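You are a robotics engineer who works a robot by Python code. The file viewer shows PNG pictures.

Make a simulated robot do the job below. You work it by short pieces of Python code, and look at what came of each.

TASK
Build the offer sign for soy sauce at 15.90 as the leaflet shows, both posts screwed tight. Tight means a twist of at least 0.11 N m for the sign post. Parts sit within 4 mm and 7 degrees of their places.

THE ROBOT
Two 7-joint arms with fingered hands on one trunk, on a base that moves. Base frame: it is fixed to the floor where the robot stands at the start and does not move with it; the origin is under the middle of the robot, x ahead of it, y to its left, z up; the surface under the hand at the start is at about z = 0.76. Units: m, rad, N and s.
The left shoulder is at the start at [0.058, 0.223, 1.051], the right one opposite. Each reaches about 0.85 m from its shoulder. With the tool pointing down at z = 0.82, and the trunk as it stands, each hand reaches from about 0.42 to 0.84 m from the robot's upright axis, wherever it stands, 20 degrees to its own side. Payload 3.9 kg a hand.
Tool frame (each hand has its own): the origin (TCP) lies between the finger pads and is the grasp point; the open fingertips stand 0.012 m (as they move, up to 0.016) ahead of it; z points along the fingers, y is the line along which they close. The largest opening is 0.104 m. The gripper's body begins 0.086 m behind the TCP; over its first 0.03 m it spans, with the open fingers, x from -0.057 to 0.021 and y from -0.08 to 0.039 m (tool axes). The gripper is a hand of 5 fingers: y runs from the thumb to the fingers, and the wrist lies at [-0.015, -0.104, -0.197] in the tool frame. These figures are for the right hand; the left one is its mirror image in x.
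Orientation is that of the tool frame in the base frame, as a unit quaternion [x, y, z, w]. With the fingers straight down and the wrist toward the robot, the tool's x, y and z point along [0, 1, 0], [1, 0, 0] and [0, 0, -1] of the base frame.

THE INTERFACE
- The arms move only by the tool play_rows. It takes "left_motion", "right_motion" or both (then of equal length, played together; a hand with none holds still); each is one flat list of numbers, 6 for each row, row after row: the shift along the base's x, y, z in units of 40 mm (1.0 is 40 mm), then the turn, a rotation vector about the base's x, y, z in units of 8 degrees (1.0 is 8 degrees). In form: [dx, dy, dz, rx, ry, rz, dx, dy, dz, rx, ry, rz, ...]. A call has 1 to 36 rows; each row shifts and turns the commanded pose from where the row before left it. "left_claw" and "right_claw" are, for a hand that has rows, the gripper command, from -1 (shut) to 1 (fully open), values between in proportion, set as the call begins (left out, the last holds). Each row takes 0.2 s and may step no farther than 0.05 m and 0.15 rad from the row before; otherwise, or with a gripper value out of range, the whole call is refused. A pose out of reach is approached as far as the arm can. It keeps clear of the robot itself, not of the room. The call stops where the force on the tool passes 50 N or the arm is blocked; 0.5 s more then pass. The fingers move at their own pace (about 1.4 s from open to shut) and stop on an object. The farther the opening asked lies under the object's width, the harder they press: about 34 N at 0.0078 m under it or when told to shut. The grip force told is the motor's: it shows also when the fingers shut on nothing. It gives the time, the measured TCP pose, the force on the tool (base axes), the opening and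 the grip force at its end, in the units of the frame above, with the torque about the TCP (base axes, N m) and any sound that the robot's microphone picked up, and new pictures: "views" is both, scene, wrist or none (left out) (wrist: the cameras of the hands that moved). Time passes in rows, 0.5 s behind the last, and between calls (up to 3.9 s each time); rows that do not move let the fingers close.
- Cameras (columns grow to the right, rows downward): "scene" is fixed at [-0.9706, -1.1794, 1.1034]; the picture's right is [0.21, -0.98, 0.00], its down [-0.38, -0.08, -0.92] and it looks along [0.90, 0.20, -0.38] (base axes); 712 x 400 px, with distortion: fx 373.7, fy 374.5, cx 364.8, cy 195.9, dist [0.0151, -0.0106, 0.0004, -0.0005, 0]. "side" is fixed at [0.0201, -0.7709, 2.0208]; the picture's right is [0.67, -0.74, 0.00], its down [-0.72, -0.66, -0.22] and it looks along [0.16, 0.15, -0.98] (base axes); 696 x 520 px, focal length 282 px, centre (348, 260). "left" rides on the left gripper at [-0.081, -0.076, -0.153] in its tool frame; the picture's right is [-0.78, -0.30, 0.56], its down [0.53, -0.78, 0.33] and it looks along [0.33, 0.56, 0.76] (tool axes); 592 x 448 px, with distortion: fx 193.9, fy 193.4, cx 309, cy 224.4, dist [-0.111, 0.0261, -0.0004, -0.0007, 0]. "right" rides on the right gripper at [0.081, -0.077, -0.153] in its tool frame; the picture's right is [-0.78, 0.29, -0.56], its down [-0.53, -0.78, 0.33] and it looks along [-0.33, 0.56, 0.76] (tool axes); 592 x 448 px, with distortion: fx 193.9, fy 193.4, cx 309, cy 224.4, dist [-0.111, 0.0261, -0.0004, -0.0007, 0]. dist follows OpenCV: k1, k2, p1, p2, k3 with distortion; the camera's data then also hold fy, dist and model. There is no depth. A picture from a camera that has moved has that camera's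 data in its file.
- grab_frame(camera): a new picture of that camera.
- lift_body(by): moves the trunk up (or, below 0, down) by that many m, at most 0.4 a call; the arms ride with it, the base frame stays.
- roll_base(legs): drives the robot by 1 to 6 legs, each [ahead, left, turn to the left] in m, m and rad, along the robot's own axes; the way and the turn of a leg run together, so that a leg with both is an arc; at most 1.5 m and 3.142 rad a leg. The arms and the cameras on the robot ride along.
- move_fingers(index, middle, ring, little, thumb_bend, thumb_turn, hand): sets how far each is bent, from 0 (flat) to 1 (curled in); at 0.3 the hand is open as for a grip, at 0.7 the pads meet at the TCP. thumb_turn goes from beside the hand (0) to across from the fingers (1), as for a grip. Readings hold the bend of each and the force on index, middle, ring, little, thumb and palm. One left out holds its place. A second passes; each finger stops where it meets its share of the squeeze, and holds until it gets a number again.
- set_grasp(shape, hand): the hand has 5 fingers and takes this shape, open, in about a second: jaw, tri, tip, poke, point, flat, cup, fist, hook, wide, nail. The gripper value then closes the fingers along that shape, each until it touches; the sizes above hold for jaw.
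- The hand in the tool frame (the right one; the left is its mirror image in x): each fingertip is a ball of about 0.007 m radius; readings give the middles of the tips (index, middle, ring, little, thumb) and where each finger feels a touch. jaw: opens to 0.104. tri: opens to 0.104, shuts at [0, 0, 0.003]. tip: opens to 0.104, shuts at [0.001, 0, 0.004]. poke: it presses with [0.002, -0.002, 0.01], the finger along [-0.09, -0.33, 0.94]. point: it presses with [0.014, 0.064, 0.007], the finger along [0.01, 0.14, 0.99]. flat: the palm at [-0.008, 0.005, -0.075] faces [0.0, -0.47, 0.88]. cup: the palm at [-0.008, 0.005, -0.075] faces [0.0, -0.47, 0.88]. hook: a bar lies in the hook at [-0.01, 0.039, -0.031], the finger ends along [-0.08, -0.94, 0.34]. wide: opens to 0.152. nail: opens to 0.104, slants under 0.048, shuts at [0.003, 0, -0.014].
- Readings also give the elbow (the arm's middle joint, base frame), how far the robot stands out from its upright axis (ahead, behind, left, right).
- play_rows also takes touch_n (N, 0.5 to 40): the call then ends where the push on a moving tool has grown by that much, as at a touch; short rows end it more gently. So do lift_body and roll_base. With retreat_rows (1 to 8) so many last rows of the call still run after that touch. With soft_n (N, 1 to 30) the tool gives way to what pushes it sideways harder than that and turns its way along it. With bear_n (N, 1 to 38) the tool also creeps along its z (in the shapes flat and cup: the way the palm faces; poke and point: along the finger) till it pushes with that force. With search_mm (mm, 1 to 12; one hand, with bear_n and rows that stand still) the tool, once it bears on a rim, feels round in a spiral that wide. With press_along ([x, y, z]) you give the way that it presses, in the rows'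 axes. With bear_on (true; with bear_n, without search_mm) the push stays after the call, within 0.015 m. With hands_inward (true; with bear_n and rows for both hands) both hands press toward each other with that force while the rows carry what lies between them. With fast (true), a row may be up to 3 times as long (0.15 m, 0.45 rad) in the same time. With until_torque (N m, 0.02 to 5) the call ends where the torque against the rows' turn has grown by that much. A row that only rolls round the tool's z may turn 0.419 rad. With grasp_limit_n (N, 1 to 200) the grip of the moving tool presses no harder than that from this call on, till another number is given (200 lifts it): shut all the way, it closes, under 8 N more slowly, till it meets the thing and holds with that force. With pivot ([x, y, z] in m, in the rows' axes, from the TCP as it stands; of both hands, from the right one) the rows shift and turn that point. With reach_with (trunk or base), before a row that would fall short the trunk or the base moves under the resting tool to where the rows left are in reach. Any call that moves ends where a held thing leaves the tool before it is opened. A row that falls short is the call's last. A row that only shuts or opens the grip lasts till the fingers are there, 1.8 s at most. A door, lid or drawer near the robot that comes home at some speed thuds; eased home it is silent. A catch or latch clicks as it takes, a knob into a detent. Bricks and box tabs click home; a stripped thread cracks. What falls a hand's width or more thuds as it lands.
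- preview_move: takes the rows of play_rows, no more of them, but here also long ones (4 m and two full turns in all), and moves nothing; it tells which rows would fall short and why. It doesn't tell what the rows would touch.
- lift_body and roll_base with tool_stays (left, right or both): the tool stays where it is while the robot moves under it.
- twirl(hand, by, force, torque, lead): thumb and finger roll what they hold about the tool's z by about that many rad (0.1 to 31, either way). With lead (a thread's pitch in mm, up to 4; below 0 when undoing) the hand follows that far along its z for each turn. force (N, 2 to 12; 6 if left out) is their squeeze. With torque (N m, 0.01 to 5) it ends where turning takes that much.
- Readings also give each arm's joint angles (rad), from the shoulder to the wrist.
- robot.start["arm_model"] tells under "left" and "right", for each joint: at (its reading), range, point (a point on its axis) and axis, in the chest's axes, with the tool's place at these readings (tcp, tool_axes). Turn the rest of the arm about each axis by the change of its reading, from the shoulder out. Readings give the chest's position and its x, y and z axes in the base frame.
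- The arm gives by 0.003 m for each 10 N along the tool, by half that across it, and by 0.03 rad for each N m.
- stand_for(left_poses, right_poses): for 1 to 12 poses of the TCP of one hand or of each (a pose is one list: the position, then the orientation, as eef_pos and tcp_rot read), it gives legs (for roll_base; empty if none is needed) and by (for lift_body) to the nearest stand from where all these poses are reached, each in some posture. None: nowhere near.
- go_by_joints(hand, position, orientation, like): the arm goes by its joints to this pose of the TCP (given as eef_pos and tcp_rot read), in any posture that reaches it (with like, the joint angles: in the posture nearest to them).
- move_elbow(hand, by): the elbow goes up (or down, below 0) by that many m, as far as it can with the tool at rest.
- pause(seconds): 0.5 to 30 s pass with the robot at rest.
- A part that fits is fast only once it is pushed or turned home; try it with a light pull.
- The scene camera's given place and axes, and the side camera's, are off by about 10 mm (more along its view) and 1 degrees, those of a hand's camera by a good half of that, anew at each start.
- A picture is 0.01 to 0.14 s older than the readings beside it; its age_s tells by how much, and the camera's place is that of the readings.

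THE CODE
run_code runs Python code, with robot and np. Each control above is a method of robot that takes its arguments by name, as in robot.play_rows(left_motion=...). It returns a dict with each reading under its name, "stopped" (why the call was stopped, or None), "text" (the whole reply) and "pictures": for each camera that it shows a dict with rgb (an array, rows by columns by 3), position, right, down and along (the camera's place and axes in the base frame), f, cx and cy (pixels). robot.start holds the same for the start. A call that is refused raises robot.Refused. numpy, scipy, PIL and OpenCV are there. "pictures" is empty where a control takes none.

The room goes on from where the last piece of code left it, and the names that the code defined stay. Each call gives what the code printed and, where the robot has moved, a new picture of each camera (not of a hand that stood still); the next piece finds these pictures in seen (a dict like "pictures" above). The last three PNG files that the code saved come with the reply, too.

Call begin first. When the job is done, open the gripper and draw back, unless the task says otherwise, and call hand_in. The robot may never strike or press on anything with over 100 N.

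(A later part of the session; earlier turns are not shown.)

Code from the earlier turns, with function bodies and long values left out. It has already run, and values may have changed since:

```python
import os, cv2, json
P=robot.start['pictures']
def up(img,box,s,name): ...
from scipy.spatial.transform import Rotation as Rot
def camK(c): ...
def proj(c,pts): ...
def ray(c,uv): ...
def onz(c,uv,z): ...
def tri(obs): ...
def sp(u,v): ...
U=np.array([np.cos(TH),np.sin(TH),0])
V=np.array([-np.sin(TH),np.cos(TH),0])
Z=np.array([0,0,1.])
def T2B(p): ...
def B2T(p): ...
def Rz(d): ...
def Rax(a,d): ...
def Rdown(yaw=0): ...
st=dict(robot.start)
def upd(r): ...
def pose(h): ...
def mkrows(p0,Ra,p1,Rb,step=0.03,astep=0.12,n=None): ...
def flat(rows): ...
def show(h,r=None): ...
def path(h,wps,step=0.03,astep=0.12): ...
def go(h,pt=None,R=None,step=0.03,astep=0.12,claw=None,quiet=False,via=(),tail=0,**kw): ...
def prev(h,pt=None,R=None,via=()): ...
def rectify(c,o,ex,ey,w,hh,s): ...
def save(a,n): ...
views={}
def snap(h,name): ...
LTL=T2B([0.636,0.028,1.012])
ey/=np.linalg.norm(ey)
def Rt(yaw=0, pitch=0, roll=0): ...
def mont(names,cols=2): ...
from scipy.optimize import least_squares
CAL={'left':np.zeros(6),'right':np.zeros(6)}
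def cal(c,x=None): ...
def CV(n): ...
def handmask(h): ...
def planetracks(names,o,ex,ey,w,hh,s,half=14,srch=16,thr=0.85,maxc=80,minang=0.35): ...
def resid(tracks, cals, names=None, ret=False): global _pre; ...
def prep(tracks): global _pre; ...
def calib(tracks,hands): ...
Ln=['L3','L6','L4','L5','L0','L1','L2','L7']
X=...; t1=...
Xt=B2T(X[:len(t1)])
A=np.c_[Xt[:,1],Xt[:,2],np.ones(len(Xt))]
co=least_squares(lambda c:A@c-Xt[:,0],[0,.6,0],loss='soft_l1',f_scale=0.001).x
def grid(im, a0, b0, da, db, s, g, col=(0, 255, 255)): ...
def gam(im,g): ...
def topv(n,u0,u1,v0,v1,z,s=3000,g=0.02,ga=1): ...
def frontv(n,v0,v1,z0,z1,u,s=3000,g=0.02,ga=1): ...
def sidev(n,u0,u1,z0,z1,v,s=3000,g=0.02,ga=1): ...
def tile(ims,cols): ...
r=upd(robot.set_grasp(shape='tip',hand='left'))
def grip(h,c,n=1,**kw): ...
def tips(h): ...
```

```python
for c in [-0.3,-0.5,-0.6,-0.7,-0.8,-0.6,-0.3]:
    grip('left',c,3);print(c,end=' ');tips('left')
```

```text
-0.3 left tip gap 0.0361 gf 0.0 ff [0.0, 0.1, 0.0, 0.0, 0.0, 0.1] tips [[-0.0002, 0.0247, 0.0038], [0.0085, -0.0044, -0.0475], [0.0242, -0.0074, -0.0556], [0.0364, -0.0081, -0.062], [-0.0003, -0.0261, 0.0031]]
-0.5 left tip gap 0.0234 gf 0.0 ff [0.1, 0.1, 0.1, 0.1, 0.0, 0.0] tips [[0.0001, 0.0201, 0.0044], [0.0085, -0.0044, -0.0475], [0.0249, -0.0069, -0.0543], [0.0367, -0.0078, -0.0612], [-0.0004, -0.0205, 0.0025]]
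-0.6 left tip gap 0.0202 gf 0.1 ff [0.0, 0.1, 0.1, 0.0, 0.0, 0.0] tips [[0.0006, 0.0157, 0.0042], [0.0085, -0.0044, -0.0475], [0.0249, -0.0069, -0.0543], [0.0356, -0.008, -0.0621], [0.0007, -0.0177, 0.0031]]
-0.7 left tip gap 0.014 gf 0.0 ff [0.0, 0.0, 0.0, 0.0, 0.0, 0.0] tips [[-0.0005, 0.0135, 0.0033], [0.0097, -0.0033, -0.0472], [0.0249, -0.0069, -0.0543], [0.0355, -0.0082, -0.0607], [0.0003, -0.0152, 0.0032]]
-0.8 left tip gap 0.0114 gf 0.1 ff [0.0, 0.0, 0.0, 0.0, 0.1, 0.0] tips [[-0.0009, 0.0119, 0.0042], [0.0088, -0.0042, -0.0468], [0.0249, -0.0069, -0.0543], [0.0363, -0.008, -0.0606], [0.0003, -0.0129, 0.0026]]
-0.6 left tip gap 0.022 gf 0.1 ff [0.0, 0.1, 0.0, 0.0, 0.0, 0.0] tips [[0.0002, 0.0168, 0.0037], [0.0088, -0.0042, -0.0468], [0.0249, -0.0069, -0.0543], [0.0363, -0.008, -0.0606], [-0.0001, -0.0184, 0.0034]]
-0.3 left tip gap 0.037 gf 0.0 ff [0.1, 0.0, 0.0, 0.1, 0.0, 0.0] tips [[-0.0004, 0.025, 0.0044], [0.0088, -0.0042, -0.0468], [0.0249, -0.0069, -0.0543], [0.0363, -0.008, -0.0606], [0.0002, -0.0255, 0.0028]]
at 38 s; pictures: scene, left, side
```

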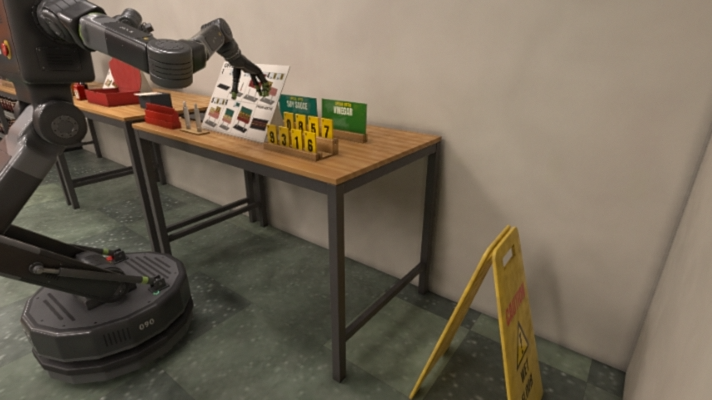

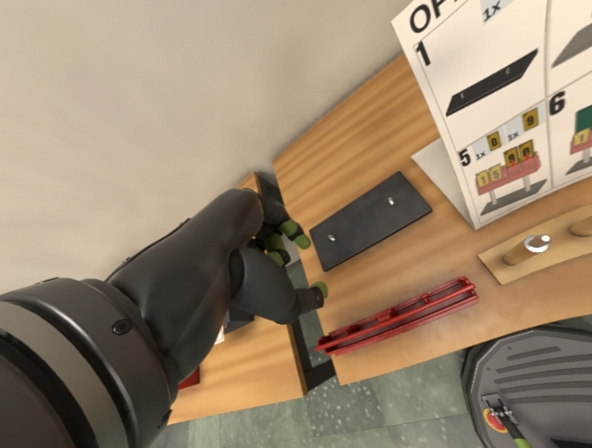

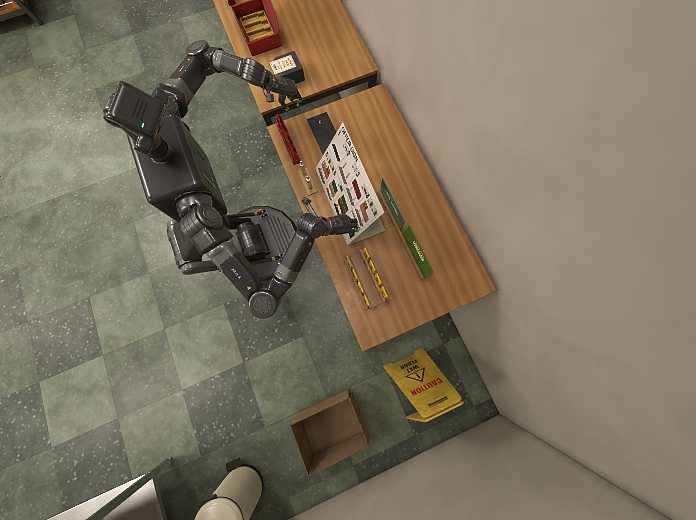

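```python
plan=[('R3',[0.43,-0.20,0.97],Rt(0)),('R4',[0.42,-0.45,0.97],Rt(35)),('R5',[0.45,-0.62,0.97],Rt(0,25)),('R6',[0.52,-0.62,0.97],Rt(50)),('R8',[0.64,-0.54,1.0],Rt(30,15)),('R7',[0.50,-0.56,0.97],Rt(-30))]
for n,p,R in plan:
    r=go('right',p,R)
    if r['stopped']: break
    snap('right',n)
save(mont(['R3','R4','R5','R6','R8','R7']),'a.png')
```

```text
right T [ 0.4293 -0.1986  0.9701] y [ 1.    -0.003 -0.003] z [-0.003 -0.001 -1.   ] F [0.1 0.7 0.1] M [0.01 0.   0.  ] gap 0.1037 gf 0.0 q [ 0.88  0.77 -0.64  2.28  0.75 -1.83  0.94] elb [ 0.21 -0.45  1.  ]
right T [ 0.4213 -0.4513  0.9698] y [0.818 0.576 0.004] z [ 0.003  0.003 -1.   ] F [ 0.5 -1.2  0.3] M [-0.01  0.02 -0.01] gap 0.1037 gf 0.1 q [ 0.23  1.6  -0.17  1.74  1.92 -1.   -0.55] elb [ 0.04 -0.55  1.17]
right T [ 0.4506 -0.6159  0.9708] y [ 0.904 -0.004  0.428] z [ 0.428 -0.001 -0.904] F [-0.2  0.   0.2] M [ 0.   -0.01 -0.01] gap 0.1037 gf 0.0 q [ 0.81  1.78 -1.1   1.55  2.61 -0.26 -0.96] elb [-0.   -0.55  1.2 ]
right T [ 0.5087 -0.6229  0.9685] y [0.736 0.674 0.064] z [ 0.061  0.028 -0.998] F [0.7 0.2 0.1] M [ 0.   -0.01  0.  ] gap 0.1037 gf 0.0 q [ 1.55  0.94 -0.89  0.18  1.66 -1.58 -1.52] elb [ 0.23 -0.48  1.15]
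right T [ 0.61   -0.5552  0.9937] y [0.82  0.531 0.212] z [ 0.183  0.108 -0.977] F [-0.4  0.2  0.9] M [ 0.01 -0.01 -0.03] gap 0.1037 gf 0.0 q [ 1.57  0.77 -0.75  0.14  1.61 -1.36 -1.32] elb [ 0.27 -0.44  1.16]
right T [ 0.4999 -0.5608  0.9703] y [ 0.865 -0.502  0.001] z [-0.    -0.003 -1.   ] F [-0.2  0.1 -0.1] M [ 0.01  0.   -0.02] gap 0.1037 gf 0.0 q [ 1.04  1.35 -0.84  1.54  1.03 -1.22  0.7 ] elb [ 0.1  -0.54  1.12]
at 52 s; pictures: scene, right, side, a.png
```

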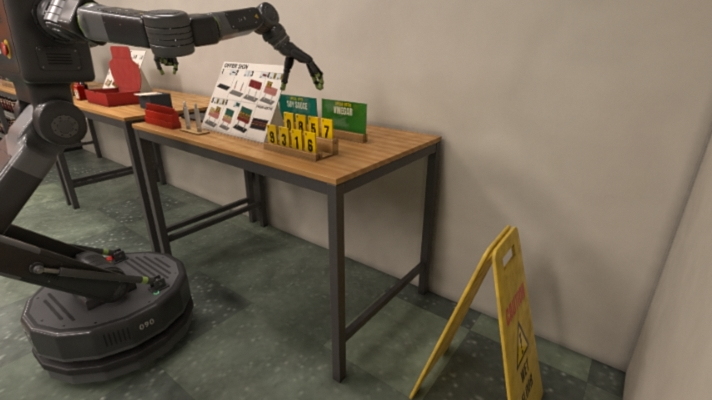

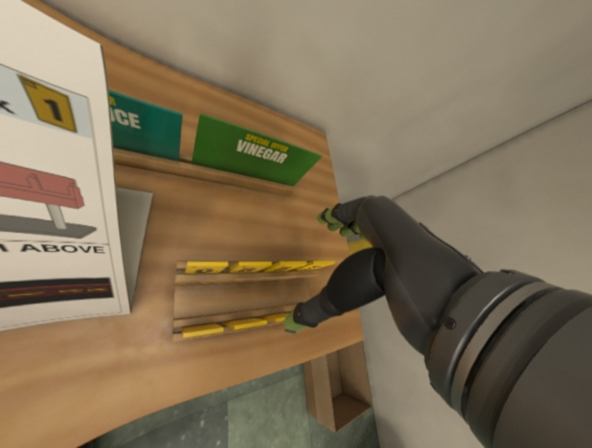

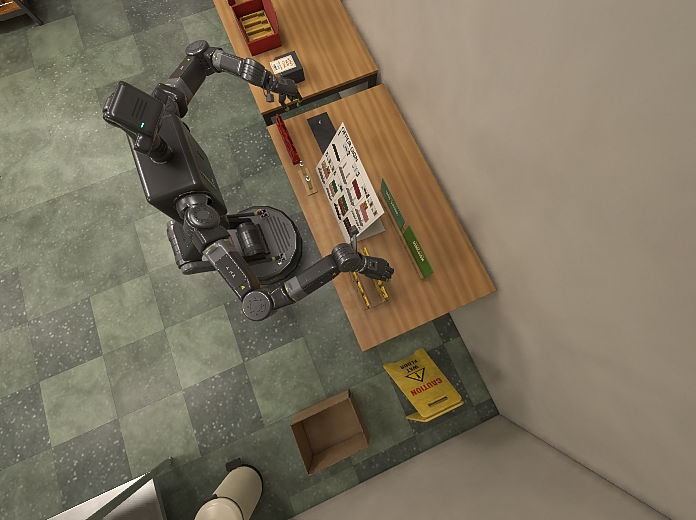

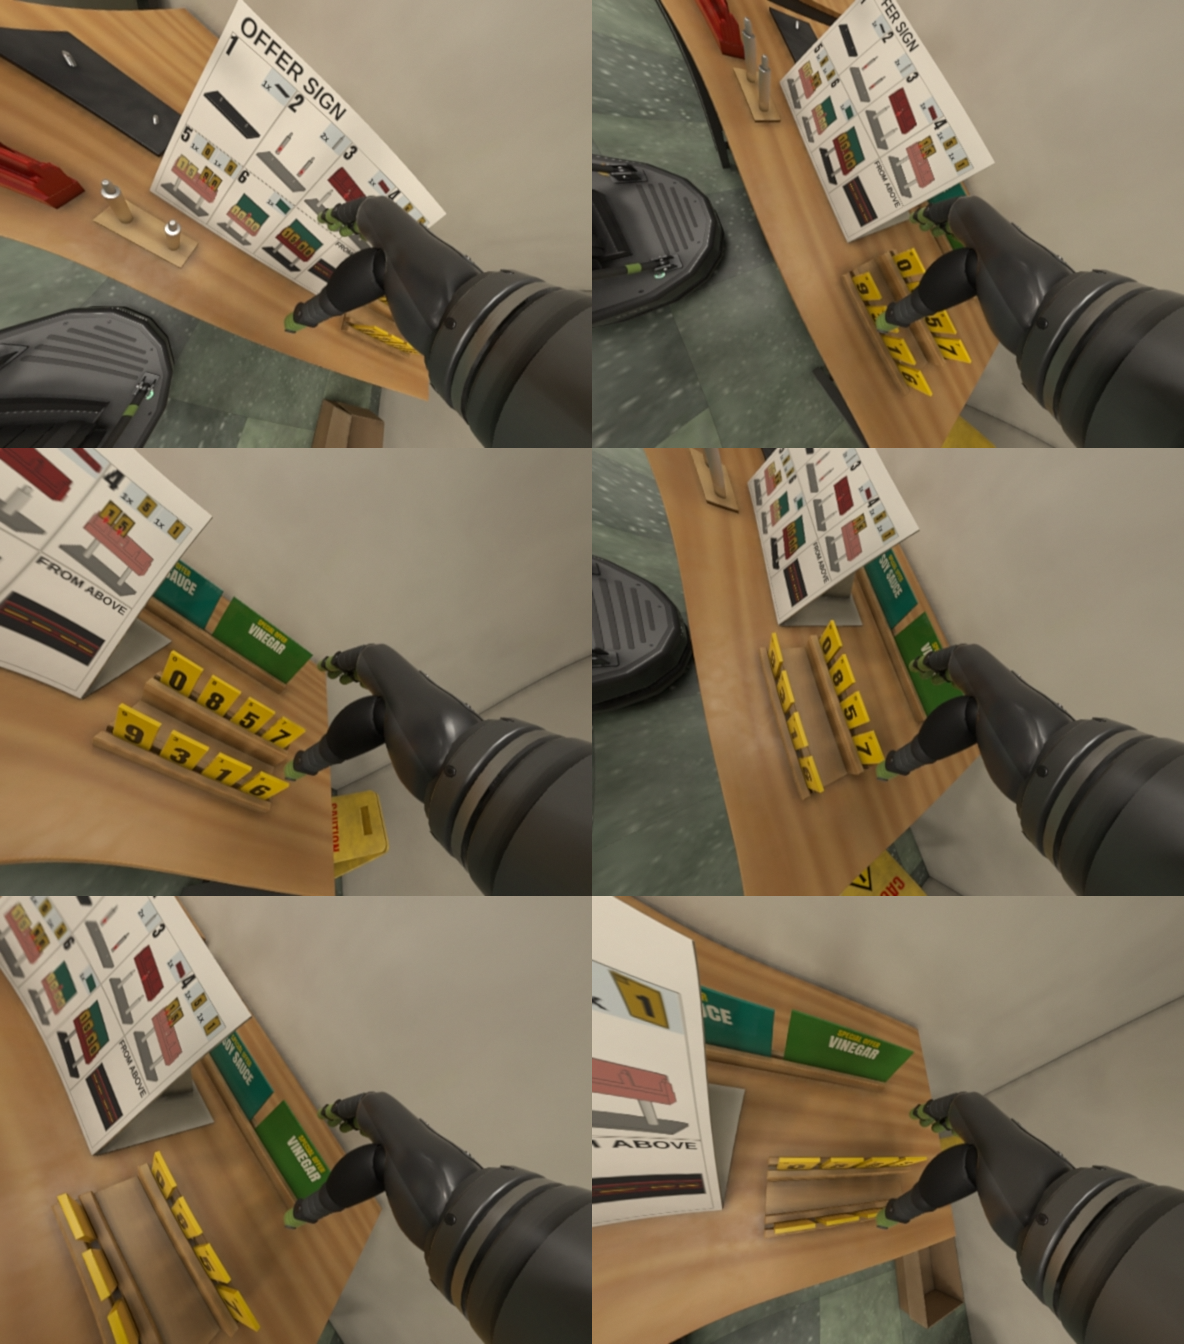

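```python
# leaflet plane from fit
def lp(v,z): return T2B([co[0]*v+co[1]*z+co[2],v,z])
lo=lp(0.02,1.005);lex=lp(-0.3,1.005)-lo;lex/=np.linalg.norm(lex);ley=lp(0.02,0.8)-lo;ley-=lex*(ley@lex);ley/=np.linalg.norm(ley)
An=['R2','L3','R3','L6','R4','L4','L5','R5','R6','R8','R0','R1','L0','L1','L2','R7']
for it in range(2):
    t1=planetracks(An,lo,lex,ley,0.385,0.28,1200,half=14,srch=20 if it==0 else 8,thr=0.82)
    t3=planetracks(['R5','R4','R1','R2','R6','R0'],T2B([0.437,-0.42,0.85]),-V,-Z,0.28,0.075,2000,half=20,srch=24,thr=0.8,minang=0.15)
    t4=planetracks(['R5','R4','R1','R7','R6','R8'],T2B([0.53,-0.42,0.88]),-V,-Z,0.28,0.075,2000,half=20,srch=24,thr=0.8,minang=0.15)
    print(len(t1),len(t3),len(t4))
    X=calib(t1+t3+t4,['left','right'])
print(B2T(X[len(t1):]))
save(tile([topv(n,0.39,0.58,-0.72,-0.40,0.84,2100) for n in ['R5','R6','R7','R8']],2),'a.png')
```

```text
548 37 56
cal {'left': array([ 0.0021, -0.0022, -0.002 ,  0.0002, -0.0022,  0.0039]), 'right': array([-0.0036,  0.0031,  0.0101, -0.0019, -0.0031, -0.0115])} sd [0.0003 0.0004 0.0002 0.0002 0.0002 0.0002 0.0002 0.0003 0.0002 0.0001 0.0001 0.0001]
{'L0': (130, 0.17), 'L1': (373, 0.25), 'L2': (24, 0.59), 'L3': (222, 0.39), 'L4': (288, 0.29), 'L5': (378, 0.23), 'L6': (238, 0.25), 'R0': (405, 0.45), 'R1': (438, 0.18), 'R2': (360, 0.19), 'R3': (341, 0.23), 'R4': (472, 0.31), 'R5': (146, 0.26), 'R6': (218, 0.69), 'R7': (6, 1.8), 'R8': (175, 0.36)}
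317 63 55
cal {'left': array([ 0.0044, -0.0002, -0.0019, -0.0001, -0.0035,  0.0035]), 'right': array([-0.0057,  0.0038,  0.0099, -0.0013, -0.0036, -0.0123])} sd [0.0003 0.0004 0.0003 0.0002 0.0002 0.0002 0.0003 0.0003 0.0002 0.0001 0.0001 0.0001]
{'L0': (104, 0.18), 'L1': (282, 0.17), 'L2': (21, 0.36), 'L3': (169, 0.46), 'L4': (223, 0.23), 'L5': (243, 0.2), 'L6': (180, 0.19), 'R0': (251, 0.62), 'R1': (370, 0.11), 'R2': (261, 0.21), 'R3': (211, 0.31), 'R4': (345, 0.49), 'R5': (156, 0.17), 'R6': (284, 0.5), 'R7': (5, 0.88), 'R8': (171, 0.25)}
[[ 0.4375 -0.4752  0.8145]
 [ 0.436  -0.5352  0.8166]
 [ 0.4379 -0.4751  0.7886]
 [ 0.435  -0.656   0.8161]
 [ 0.4408 -0.4476  0.7899]
 [ 0.4359 -0.5808  0.8407]
 [ 0.4368 -0.6009  0.8199]
 [ 0.4373 -0.5202  0.8386]
 [ 0.4371 -0.4599  0.8352]
 [ 0.4364 -0.5266  0.7969]
 [ 0.4359 -0.6586  0.7903]
 [ 0.4351 -0.6408  0.8404]
 [ 0.4359 -0.6562  0.7999]
 [ 0.4361 -0.5917  0.8152]
 [ 0.4352 -0.6646  0.8096]
 [ 0.4361 -0.5344  0.8042]
 [ 0.4369 -0.4637  0.7888]
 [ 0.4307 -0.4576  0.8547]
 [ 0.4352 -0.6635  0.816 ]
 [ 0.4348 -0.6429  0.8363]
 [ 0.4368 -0.4696  0.7922]
 [ 0.4361 -0.6205  0.803 ]
 [ 0.4373 -0.4828  0.8173]
 [ 0.4408 -0.4405  0.7883]
 [ 0.4371 -0.468   0.8196]
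 [ 0.4354 -0.6499  0.8223]
 [ 0.4363 -0.6604  0.8003]
 [ 0.4394 -0.6574  0.785 ]
 [ 0.4372 -0.4806  0.7888]
 [ 0.4383 -0.4473  0.8158]
 [ 0.4368 -0.5943  0.8201]
 [ 0.437  -0.5293  0.7931]
 [ 0.4367 -0.4691  0.8181]
 [ 0.436  -0.596   0.8166]
 [ 0.4364 -0.5292  0.8209]
 [ 0.4356 -0.6504  0.8114]
 [ 0.4374 -0.4429  0.8052]
 [ 0.4358 -0.5319  0.8138]
 [ 0.4358 -0.58    0.84  ]
 [ 0.4354 -0.5383  0.8285]
 [ 0.4356 -0.6542  0.8264]
 [ 0.4373 -0.593   0.8255]
 [ 0.4394 -0.6665  0.7867]
 [ 0.4362 -0.525   0.8436]
 [ 0.4376 -0.453   0.8047]
 [ 0.4353 -0.644   0.8223]
 [ 0.4348 -0.6363  0.8372]
 [ 0.4354 -0.5351  0.8272]
 [ 0.4349 -0.5484  0.8391]
 [ 0.4389 -0.535   0.8333]
 [ 0.4372 -0.5748  0.8396]
 [ 0.4363 -0.6359  0.8413]
 [ 0.436  -0.5289  0.8132]
 [ 0.4352 -0.6592  0.8199]
 [ 0.4378 -0.4776  0.8251]
 [ 0.4362 -0.5794  0.83  ]
 [ 0.4358 -0.544   0.8186]
 [ 0.4363 -0.5167  0.7905]
 [ 0.4348 -0.4607  0.8022]
 [ 0.4374 -0.4685  0.8382]
 [ 0.4378 -0.4809  0.8359]
 [ 0.4368 -0.5316  0.8291]
 [ 0.4366 -0.4684  0.7976]
 [ 0.5159 -0.5357  0.8478]
 [ 0.5168 -0.4752  0.8469]
 [ 0.5178 -0.6503  0.8502]
 [ 0.5154 -0.6031  0.8517]
 [ 0.5155 -0.5886  0.8532]
 [ 0.516  -0.5208  0.8718]
 [ 0.5177 -0.6662  0.8498]
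 [ 0.5189 -0.4971  0.8786]
 [ 0.5192 -0.4548  0.879 ]
 [ 0.5161 -0.6549  0.8444]
 [ 0.5179 -0.515   0.8788]
 [ 0.5161 -0.6413  0.8724]
 [ 0.5181 -0.4608  0.8709]
 [ 0.518  -0.5747  0.8781]
 [ 0.5179 -0.5573  0.8792]
 [ 0.5177 -0.635   0.8782]
 [ 0.518  -0.6174  0.8751]
 [ 0.5206 -0.5085  0.8327]
 [ 0.5167 -0.4746  0.8466]
 [ 0.5178 -0.6658  0.8492]
 [ 0.5166 -0.6415  0.8708]
 [ 0.5176 -0.4609  0.8664]
 [ 0.5162 -0.6539  0.8438]
 [ 0.5179 -0.6174  0.8745]
 [ 0.5151 -0.5883  0.8544]
 [ 0.5171 -0.4784  0.8497]
 [ 0.5167 -0.5398  0.8498]
 [ 0.5282 -0.5888  0.8543]
 [ 0.5162 -0.52    0.8719]
 [ 0.5155 -0.6595  0.8442]
 [ 0.5157 -0.6021  0.8457]
 [ 0.5175 -0.4606  0.8661]
 [ 0.5183 -0.5565  0.8728]
 [ 0.5222 -0.4893  0.8713]
 [ 0.5189 -0.4627  0.8766]
 [ 0.5298 -0.6255  0.8487]
 [ 0.5199 -0.6393  0.8638]
 [ 0.5204 -0.6541  0.855 ]
 [ 0.5169 -0.5284  0.8784]
 [ 0.5166 -0.5354  0.8587]
 [ 0.5161 -0.6491  0.8529]
 [ 0.5189 -0.6354  0.8794]
 [ 0.5169 -0.5211  0.8708]
 [ 0.5162 -0.643   0.8712]
 [ 0.5183 -0.5582  0.8795]
 [ 0.5181 -0.6181  0.8798]
 [ 0.5193 -0.5757  0.8793]
 [ 0.5184 -0.5168  0.8813]
 [ 0.5184 -0.455   0.8729]
 [ 0.5169 -0.4598  0.8673]
 [ 0.5172 -0.6581  0.8477]
 [ 0.518  -0.5091  0.8446]
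 [ 0.5196 -0.4569  0.8798]
 [ 0.5189 -0.4949  0.8712]
 [ 0.5264 -0.5103  0.8461]]
at 52 s; pictures: a.png
```

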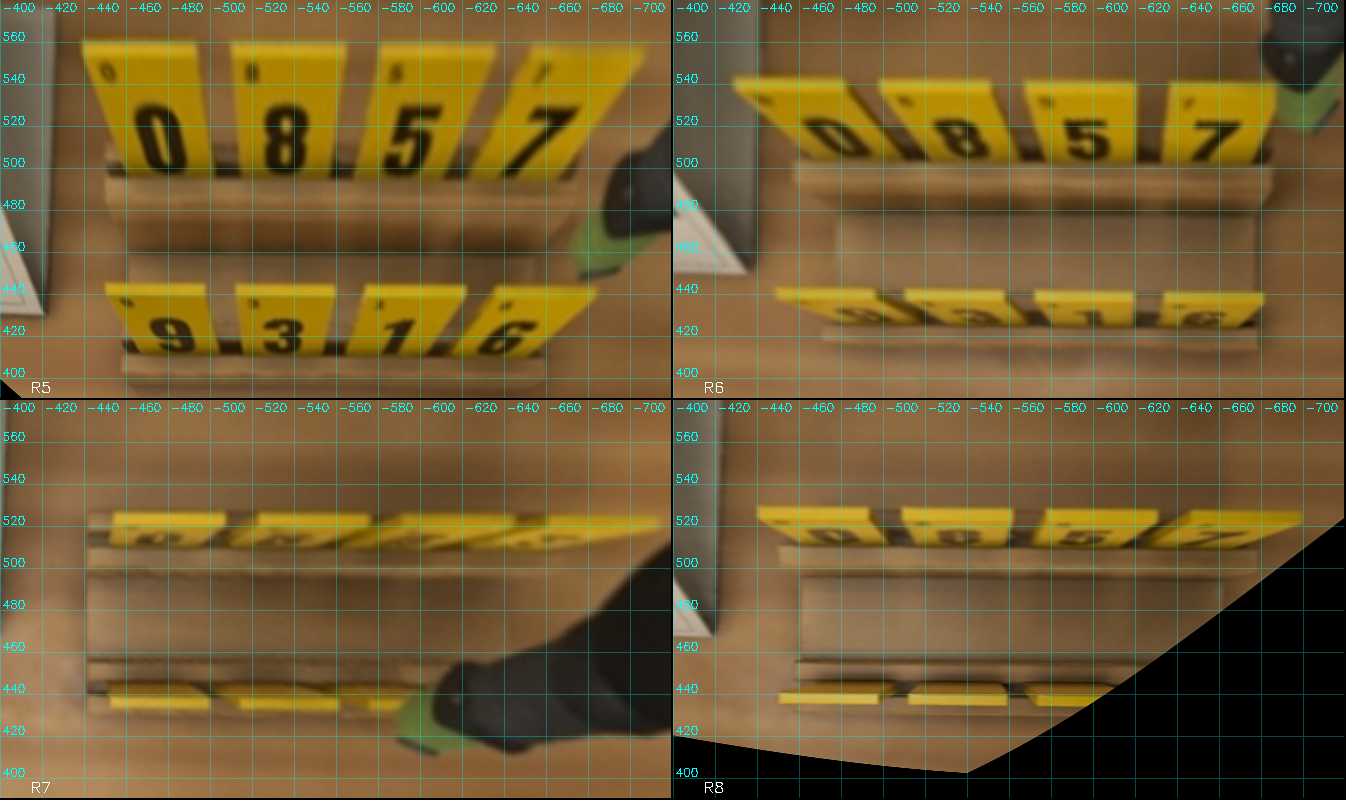

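```python
def calib2(tracks,hands,sp_=0.0007,sr=0.002,intr=False,setc=True):
    nm=prep(tracks);ti,ni,dirs=_pre
    base={n:camK(cal(views[n],np.zeros(6))) for n in nm}
    hi=np.array([hands.index(views[n]['hand']) for n in nm]);H=len(hands)
    def f(x,ret=False):
        xs=x[:6*H].reshape(H,6);xi=x[6*H:8*H].reshape(H,2);xv=x[8*H:].reshape(-1,6)
        tot=xs[hi]+xv
        Rb=np.array([base[n][2] for n in nm]);pb=np.array([base[n][3] for n in nm])
        ps=(pb+np.einsum('ij,ijk->ik',tot[:,3:],Rb))[ni];Rs=(Rot.from_rotvec(tot[:,:3]).as_matrix()@Rb)[ni]
        q=dirs/dirs[:,2:3];r2=(q[:,:2]**2).sum(1);k=1+xi[hi[ni],0]+xi[hi[ni],1]*r2
        q=np.c_[q[:,:2]*k[:,None],q[:,2]];q/=np.linalg.norm(q,axis=1,keepdims=True)
        v=np.einsum('ij,ijk->ik',q,Rs);M=np.eye(3)-v[:,:,None]*v[:,None,:]
        A=np.zeros((len(tracks),3,3));b=np.zeros((len(tracks),3));np.add.at(A,ti,M);np.add.at(b,ti,np.einsum('ijk,ik->ij',M,ps))
        X=np.linalg.solve(A+1e-9*np.eye(3),b[...,None])[...,0];d=X[ti]-ps
        e=np.einsum('ijk,ik->ij',M,d)/np.linalg.norm(d,axis=1,keepdims=True)*194
        if ret: return e,X
        en=np.linalg.norm(e,axis=1,keepdims=True);e=e/np.sqrt(1+en/0.2)
        return np.r_[e.ravel()/0.3,(xs/([.01]*3+[.007]*3)).ravel(),xi.ravel()/(0.02 if intr else 1e-6),(xv/([sr]*3+[sp_]*3)).ravel()]
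    x0=np.r_[np.concatenate([CAL[h] for h in hands]),np.zeros(2*H+6*len(nm))]
    s=least_squares(f,x0,x_scale=0.002,max_nfev=12);e,X=f(s.x,True);en=np.linalg.norm(e,axis=1)
    print('cost',s.cost,s.x[:8*H]);print('sd',np.sqrt(np.diag(np.linalg.inv(s.jac.T@s.jac)))[:8*H])
    for i,n in enumerate(nm): print(n,(ni==i).sum(),np.median(en[ni==i]).round(2),(s.x[8*H+6*i:8*H+6*i+6]*1000).round(1))
    return s.x,X
import time;t0=time.time()
x,X=calib2(t1+t3+t4,['left','right']);print(time.time()-t0)
x2,X2=calib2(t1+t3+t4,['left','right'],intr=True)
```

```text
cost 116.09817215356753 [ 0.007  -0.0013 -0.0023 -0.0012 -0.0044  0.0032 -0.006   0.0045  0.0082 -0.0014 -0.0039 -0.0125 -0.      0.     -0.      0.    ]
sd [0.0014 0.0015 0.0013 0.0009 0.0007 0.0011 0.0014 0.0014 0.0012 0.0009 0.0008 0.0011 0.     0.     0.     0.    ]
L0 104 0.05 [ 0.4 -0.1  0.1  0.  -0.1 -0.1]
L1 282 0.05 [ 0.5 -0.1 -0.3  0.  -0.4 -0.2]
L2 21 0.03 [ 0.7  0.6 -0.4 -0.1  0.3  0.3]
L3 169 0.08 [ 1.2 -0.   0.6  0.1  0.5  0.2]
L4 223 0.03 [-1.7  0.4 -0.6  0.   0.  -0.6]
L5 243 0.06 [-0.2 -0.9 -0.6 -0.1 -0.6 -0. ]
L6 180 0.05 [-0.5 -0.   1.2  0.   0.3  0.5]
R0 251 0.04 [-0.1 -2.5  0.6  0.5 -0.2  0.3]
R1 370 0.05 [ 0.9 -0.1  0.   0.   0.4 -0.3]
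R2 261 0.05 [-0.8  0.8  0.7 -0.1  0.1  0.5]
R3 211 0.05 [ 0.7 -0.  -1.3 -0.2 -0.2 -0.2]
R4 345 0.04 [0.4 0.1 0.  0.5 0.8 0.4]
R5 156 0.08 [ 0.8  0.3 -0.1 -0.3  0.  -0.4]
R6 284 0.05 [-1.9  0.7  1.  -0.4 -0.6  0. ]
R7 5 0.07 [-0.4  0.3 -0.5 -0.1 -0.3 -0.1]
R8 171 0.03 [ 0.2  0.8 -0.2  0.  -0.1 -0.3]
4.163827657699585
cost 115.252979016162 [ 0.0072 -0.0011 -0.0022 -0.0012 -0.0044  0.0029 -0.0057  0.0035  0.0082 -0.0016 -0.004  -0.0124 -0.0006  0.0001  0.0006  0.0009]
sd [0.0015 0.0017 0.0013 0.0009 0.0008 0.0013 0.0016 0.0015 0.0012 0.0009 0.0008 0.0013 0.0027 0.0007 0.0023 0.0007]
L0 104 0.05 [ 0.5 -0.   0.2  0.  -0.1 -0. ]
L1 282 0.05 [ 0.3 -0.1 -0.1  0.  -0.4 -0.3]
L2 21 0.03 [ 0.7  0.7 -0.5 -0.1  0.3  0.3]
L3 169 0.08 [ 1.3 -0.   0.6  0.1  0.5  0.3]
L4 223 0.03 [-1.7  0.2 -0.7 -0.   0.  -0.6]
L5 243 0.06 [-0.2 -1.  -0.6 -0.1 -0.6 -0.1]
L6 180 0.04 [-0.6  0.2  1.   0.1  0.3  0.4]
R0 251 0.05 [-0.5 -2.4  0.7  0.5 -0.1  0.3]
R1 370 0.05 [ 1.  -0.1  0.  -0.1  0.3 -0.3]
R2 261 0.05 [-0.7  0.8  0.7 -0.1  0.1  0.5]
R3 211 0.05 [ 0.4  0.3 -1.3 -0.1 -0.2 -0.2]
R4 345 0.04 [0.3 0.4 0.1 0.6 0.9 0.4]
R5 156 0.08 [ 0.9 -0.1 -0.1 -0.3 -0.  -0.3]
R6 284 0.05 [-1.6  0.8  1.  -0.4 -0.6 -0. ]
R7 5 0.06 [-0.4  0.1 -0.5 -0.1 -0.3 -0. ]
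R8 171 0.03 [ 0.3  0.3 -0.2  0.  -0.1 -0.4]
at 52 s; pictures: none, as the robot has not moved
```

```python
CAL['left']=x[:6].copy();CAL['right']=x[6:12].copy()
TR_all=t1+t3+t4
def crop(n,ctr,half,s,pts=(),lines=(),ga=1):
    c=CV(n);uv=proj(c,ctr)[0];x0,y0=int(uv[0])-half,int(uv[1])-half
    M=np.array([[s,0,-x0*s],[0,s,-y0*s]],float)
    im=gam(cv2.warpAffine(c['rgb'],M,(2*half*s,2*half*s),flags=cv2.INTER_CUBIC),ga)
    for p in pts:
        q=(proj(c,p)[0]-[x0,y0])*s;cv2.drawMarker(im,(int(round(q[0])),int(round(q[1]))),(0,255,255),cv2.MARKER_CROSS,9,1)
    for l in lines:
        q=(proj(c,np.array(l))-[x0,y0])*s;cv2.polylines(im,[np.round(q*16).astype(np.int32)],False,(0,255,255),1,cv2.LINE_AA,4)
    cv2.putText(im,'%s (%d,%d) x%d'%(n,x0,y0,s),(4,14),0,0.45,(255,255,255),1)
    return im
def circ(ctr,r,ax=Z,n=40):
    ax=np.asarray(ax,float)/np.linalg.norm(ax);a=np.cross(ax,[1,0.1,0.05]);a/=np.linalg.norm(a);b=np.cross(ax,a);t=np.linspace(0,2*np.pi,n)
    return np.asarray(ctr)+r*(np.cos(t)[:,None]*a+np.sin(t)[:,None]*b)
def tipcirc(n,tl):
    c=CV(n);out=[]
    for t in tl:
        p=c['tp']+c['tR']@np.array(t);out.append(circ(p,0.007,p-c['position']))
    return out
snap('left','Lt');ims=[crop('Lt',views['Lt']['tp'],45,6,lines=tipcirc('Lt',[[0,0.025,0.004],[0,-0.0257,0.003]]))]
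ims.append(crop('R7',views['R7']['tp'],75,4,lines=tipcirc('R7',[[0.0063,0.0579,0.0034],[-0.0104,0.059,0.0044],[-0.0007,-0.0583,0.0023]])))
save(tile(ims,2),'a.png')
save(tile([topv(n,0.395,0.455,-0.085,0.055,0.854,4500,0.01) for n in ['L0','L3','L4','R3','R0','Lt']],2),'b.png')
save(tile([topv(n,0.575,0.635,0.09,0.29,0.773,3300,0.01,0.7) for n in ['L0','L2','L7','R3','L6','Lt']],2),'c.png')
```

```text
at 52 s; pictures: a.png, b.png, c.png
```

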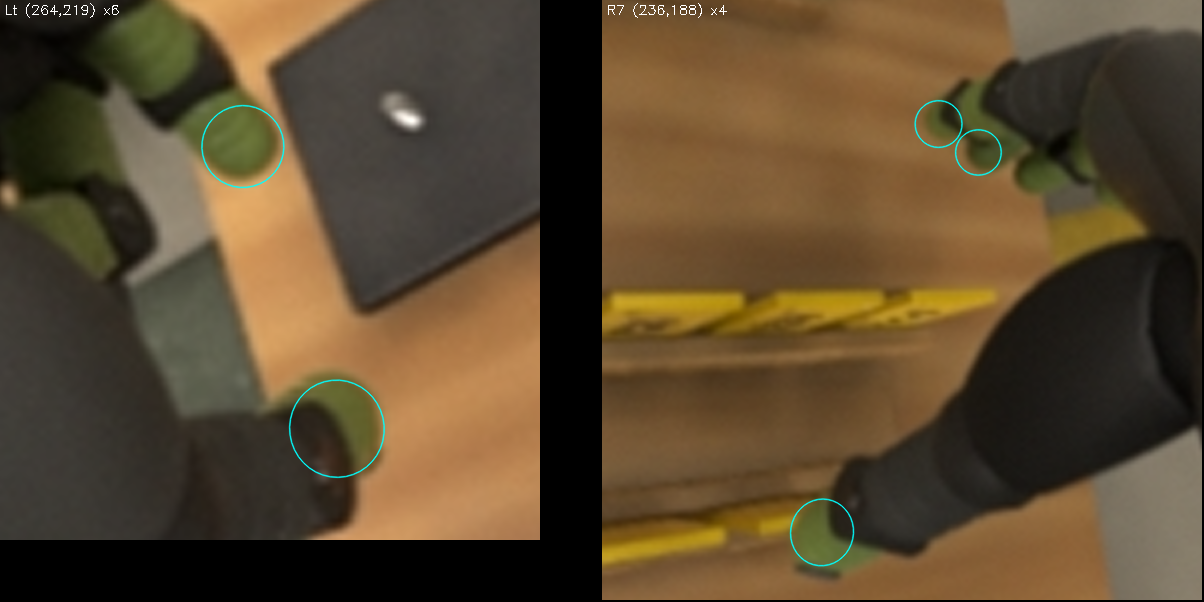

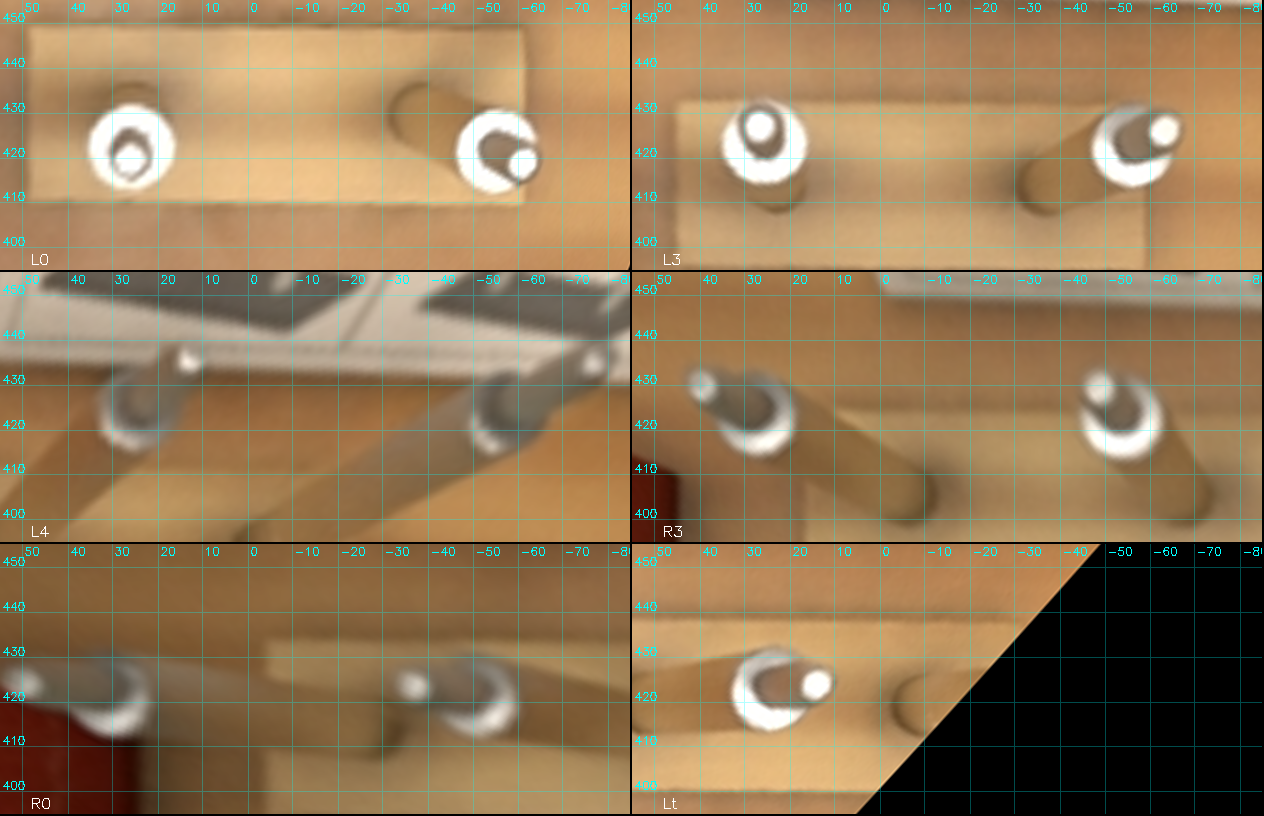

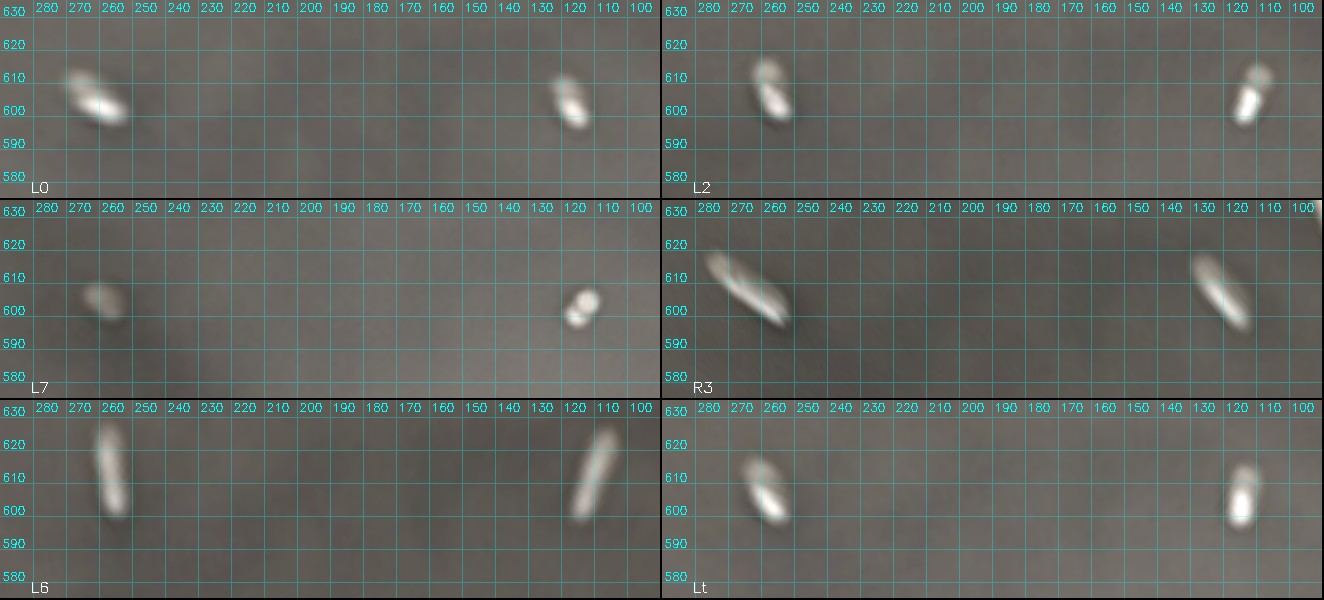

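```python
def settle(h,pt,R,tol=0.0006,atol=0.006,n=3,**kw):
    for i in range(n):
        p,Rm=pose(h)
        if np.linalg.norm(B2T(p)-pt)<tol and Rot.from_matrix(R@Rm.T).magnitude()<atol: break
        r=go(h,pt,R,quiet=True,**kw)
        if r['stopped']: print('STOP',r['stopped']);break
    show(h)
go('right',[0.40,-0.28,0.95],Rt(10),via=[([0.42,-0.45,0.99],Rt(0))])
prev('left',[0.4225,0.026,0.8485],Rt(-20),via=[([0.4225,0.026,0.93],Rt(-20))])
go('left',[0.4225,0.026,0.92],Rt(-20),claw=-0.15)
settle('left',[0.4225,0.026,0.905],Rt(-20))
snap('left','La');snap('right','Ra')
PA=np.array([0.4225,0.026,0.856])
def postlines(b,top):
    ax=(top-b)/np.linalg.norm(top-b)
    return [circ(b,0.009,ax),circ(top,0.009,ax),circ(top+ax*0.019,0.005,ax)]
save(tile([crop(n,T2B(PA),60,5,lines=postlines(T2B([*PA[:2],0.768]),T2B(PA))) for n in ['La','Ra']],2),'a.png')
```

```text
right T [ 0.4004 -0.2801  0.9495] y [0.984 0.176 0.   ] z [ 0.  0. -1.] F [ 0.2 -0.4 -0.4] M [ 0.01 -0.02  0.03] gap 0.1037 gf 0.0 q [ 1.03  1.35 -0.95  2.32  1.05 -1.21  0.8 ] elb [ 0.1  -0.54  1.12]
every row is in reach
left fingertips at the last pose, as now bent (base frame): [[0.414, -0.167, 0.843], [0.4, -0.14, 0.894], [0.409, -0.126, 0.902], [0.416, -0.117, 0.908], [0.378, -0.131, 0.844]]
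left T [0.4224 0.0256 0.9192] y [ 0.939 -0.345  0.001] z [ 0.001  0.001 -1.   ] F [ 0.3  0.3 -0.8] M [ 0.01 -0.01 -0.04] gap 0.045 gf 0.0 q [ 1.18  0.52 -1.24  2.14  0.7  -1.57  1.09] elb [0.29 0.37 1.04]
left T [0.4231 0.0266 0.9049] y [ 0.942 -0.336  0.002] z [ 0.003  0.003 -1.   ] F [ 0.4 -0.   0.1] M [-0.01 -0.    0.03] gap 0.045 gf 0.0 q [ 1.15  0.52 -1.26  2.13  0.67 -1.55  1.09] elb [0.29 0.37 1.03]
at 59 s; pictures: scene, right, left, side, a.png
```

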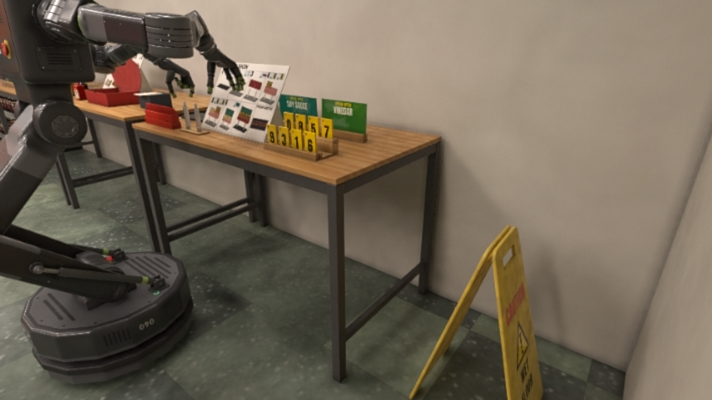

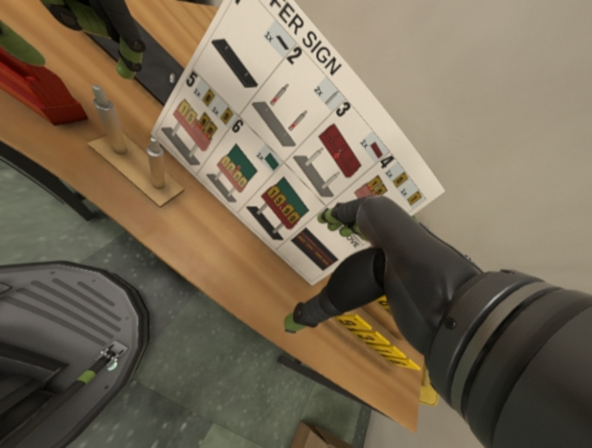

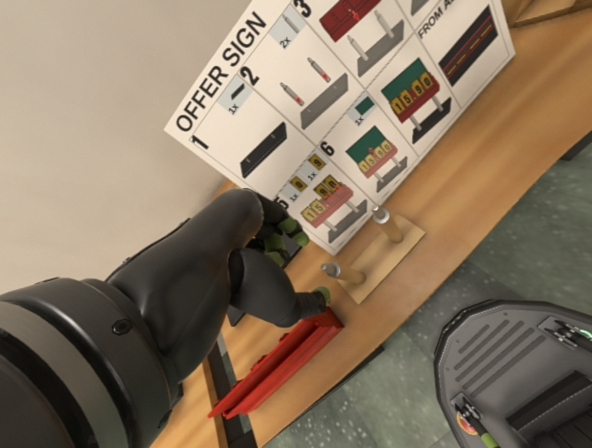

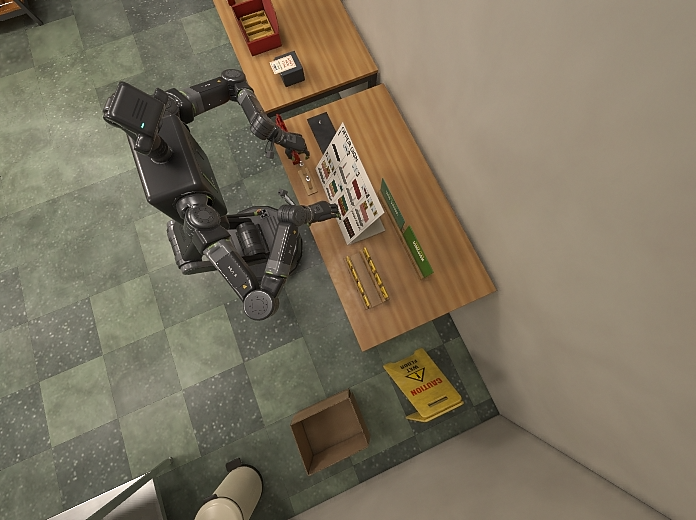

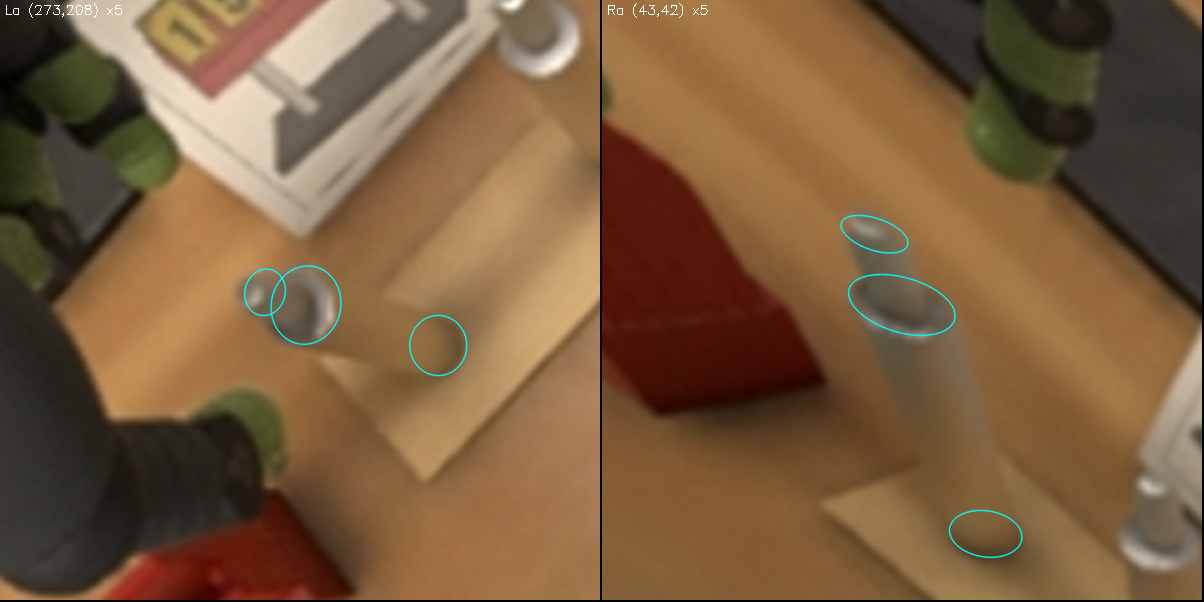

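```python
g=np.array([0.4230,0.0265,0.8475])
r=go('left',g,Rt(-20),step=0.01,touch_n=4)
settle('left',g,Rt(-20))
snap('left','La1');snap('right','Ra1')
r=grip('left',-1,10,grasp_limit_n=12);show('left',r);tips('left')
snap('left','La2');snap('right','Ra2')
print(r['text'][:1200])
save(tile([crop(n,T2B([0.4225,0.026,0.83]),60,5,lines=postlines(T2B([*PA[:2],0.768]),T2B(PA))) for n in ['La1','Ra1','La2','Ra2']],2),'a.png')
```

```text
left T [0.422  0.028  0.8459] y [ 0.939 -0.345 -0.002] z [-0.     0.006 -1.   ] F [ 0.1  0.3 -0.6] M [0.03 0.   0.01] gap 0.045 gf 0.1 q [ 1.04  0.54 -1.32  2.08  0.53 -1.44  1.08] elb [0.27 0.37 1.  ]
left T [0.4227 0.0265 0.8473] y [ 0.942 -0.336  0.003] z [ 0.003  0.    -1.   ] F [0.5 0.2 0.3] M [-0.01  0.01 -0.03] gap 0.045 gf 0.2 q [ 1.04  0.53 -1.32  2.08  0.53 -1.44  1.09] elb [0.27 0.37 1.  ]
left T [0.4229 0.0264 0.8475] y [ 0.942 -0.336  0.004] z [ 0.004 -0.001 -1.   ] F [ 0.3 -0.3  0.4] M [ 0.01 -0.04  0.03] gap 0.0113 gf 11.7 q [ 1.04  0.53 -1.32  2.08  0.53 -1.44  1.09] elb [0.27 0.37 1.  ]
left tip gap 0.0113 gf 11.7 ff [11.2, 0.1, 0.1, 0.0, 11.0, 0.0] tips [[-0.0008, 0.0102, 0.004], [0.008, -0.0026, -0.0593], [0.0248, -0.0053, -0.0652], [0.0369, -0.0058, -0.0711], [0.0, -0.0164, 0.0027]]
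time_s: 66.9
left_eef_pos: [0.3966, -0.1493, 0.8475]
left_tcp_rot: [0.92, 0.392, 0.001, 0.002]
left_contact_force: [0.2, -0.4, 0.4]
left_mean force: [0.17, -0.2, 0.09]
left_moment: [-0.01, -0.04, 0.03]
left_finger_gap: 0.0113
left_finger_force: 11.7
left_shape: tip
left_bend: [0.67, 1.0, 1.0, 1.0, 0.63, 1.0]
left_finger forces: [11.2, 0.1, 0.1, 0.0, 11.0, 0.0]
left_fingertips: [[-0.0008, 0.0102, 0.004], [0.008, -0.0026, -0.0593], [0.0248, -0.0053, -0.0652], [0.0369, -0.0058, -0.0711], [0.0, -0.0164, 0.0027]]
left_touch: [[-0.0017, 0.0058, 0.0047], -, -, -, [0.0002, -0.0118, 0.0027]]
left_joint angles: [1.042, 0.529, -1.323, 2.077, 0.527, -1.443, 1.091]
left_elbow: [0.4017, 0.2262, 1.0016]
right_eef_pos: [0.2503, -0.4197, 0.9481]
right_tcp_rot: [0.788, 0.615, 0.001, 0.0]
right_contact_force: [-0.1, -0.1, -0.4]
right_mean force: [-0.05, -0.08, 0.08]
right_moment: [-0.03, 0.0, 0.02]
right_finger_gap: 0.1037
right_finger_force: 0.1
right_shape: jaw
right_bend: [0.3, 0.3, 0.3, 0.3, 0.3, 0.97]
right_finger forces: [0.0, 0.0, 0.0, 0.0, 0.1, 0.1]
right_fingertips: [[0.0063, 0.0579, 0.0034], [-0.0104, 0.059, 0.0044], [-0.0277, 0.0586, -0.0003], [-0.0434, 0.0572, -0.0187], [-0.0007, -0.0583,
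at 67 s; pictures: scene, left, side, a.png
```

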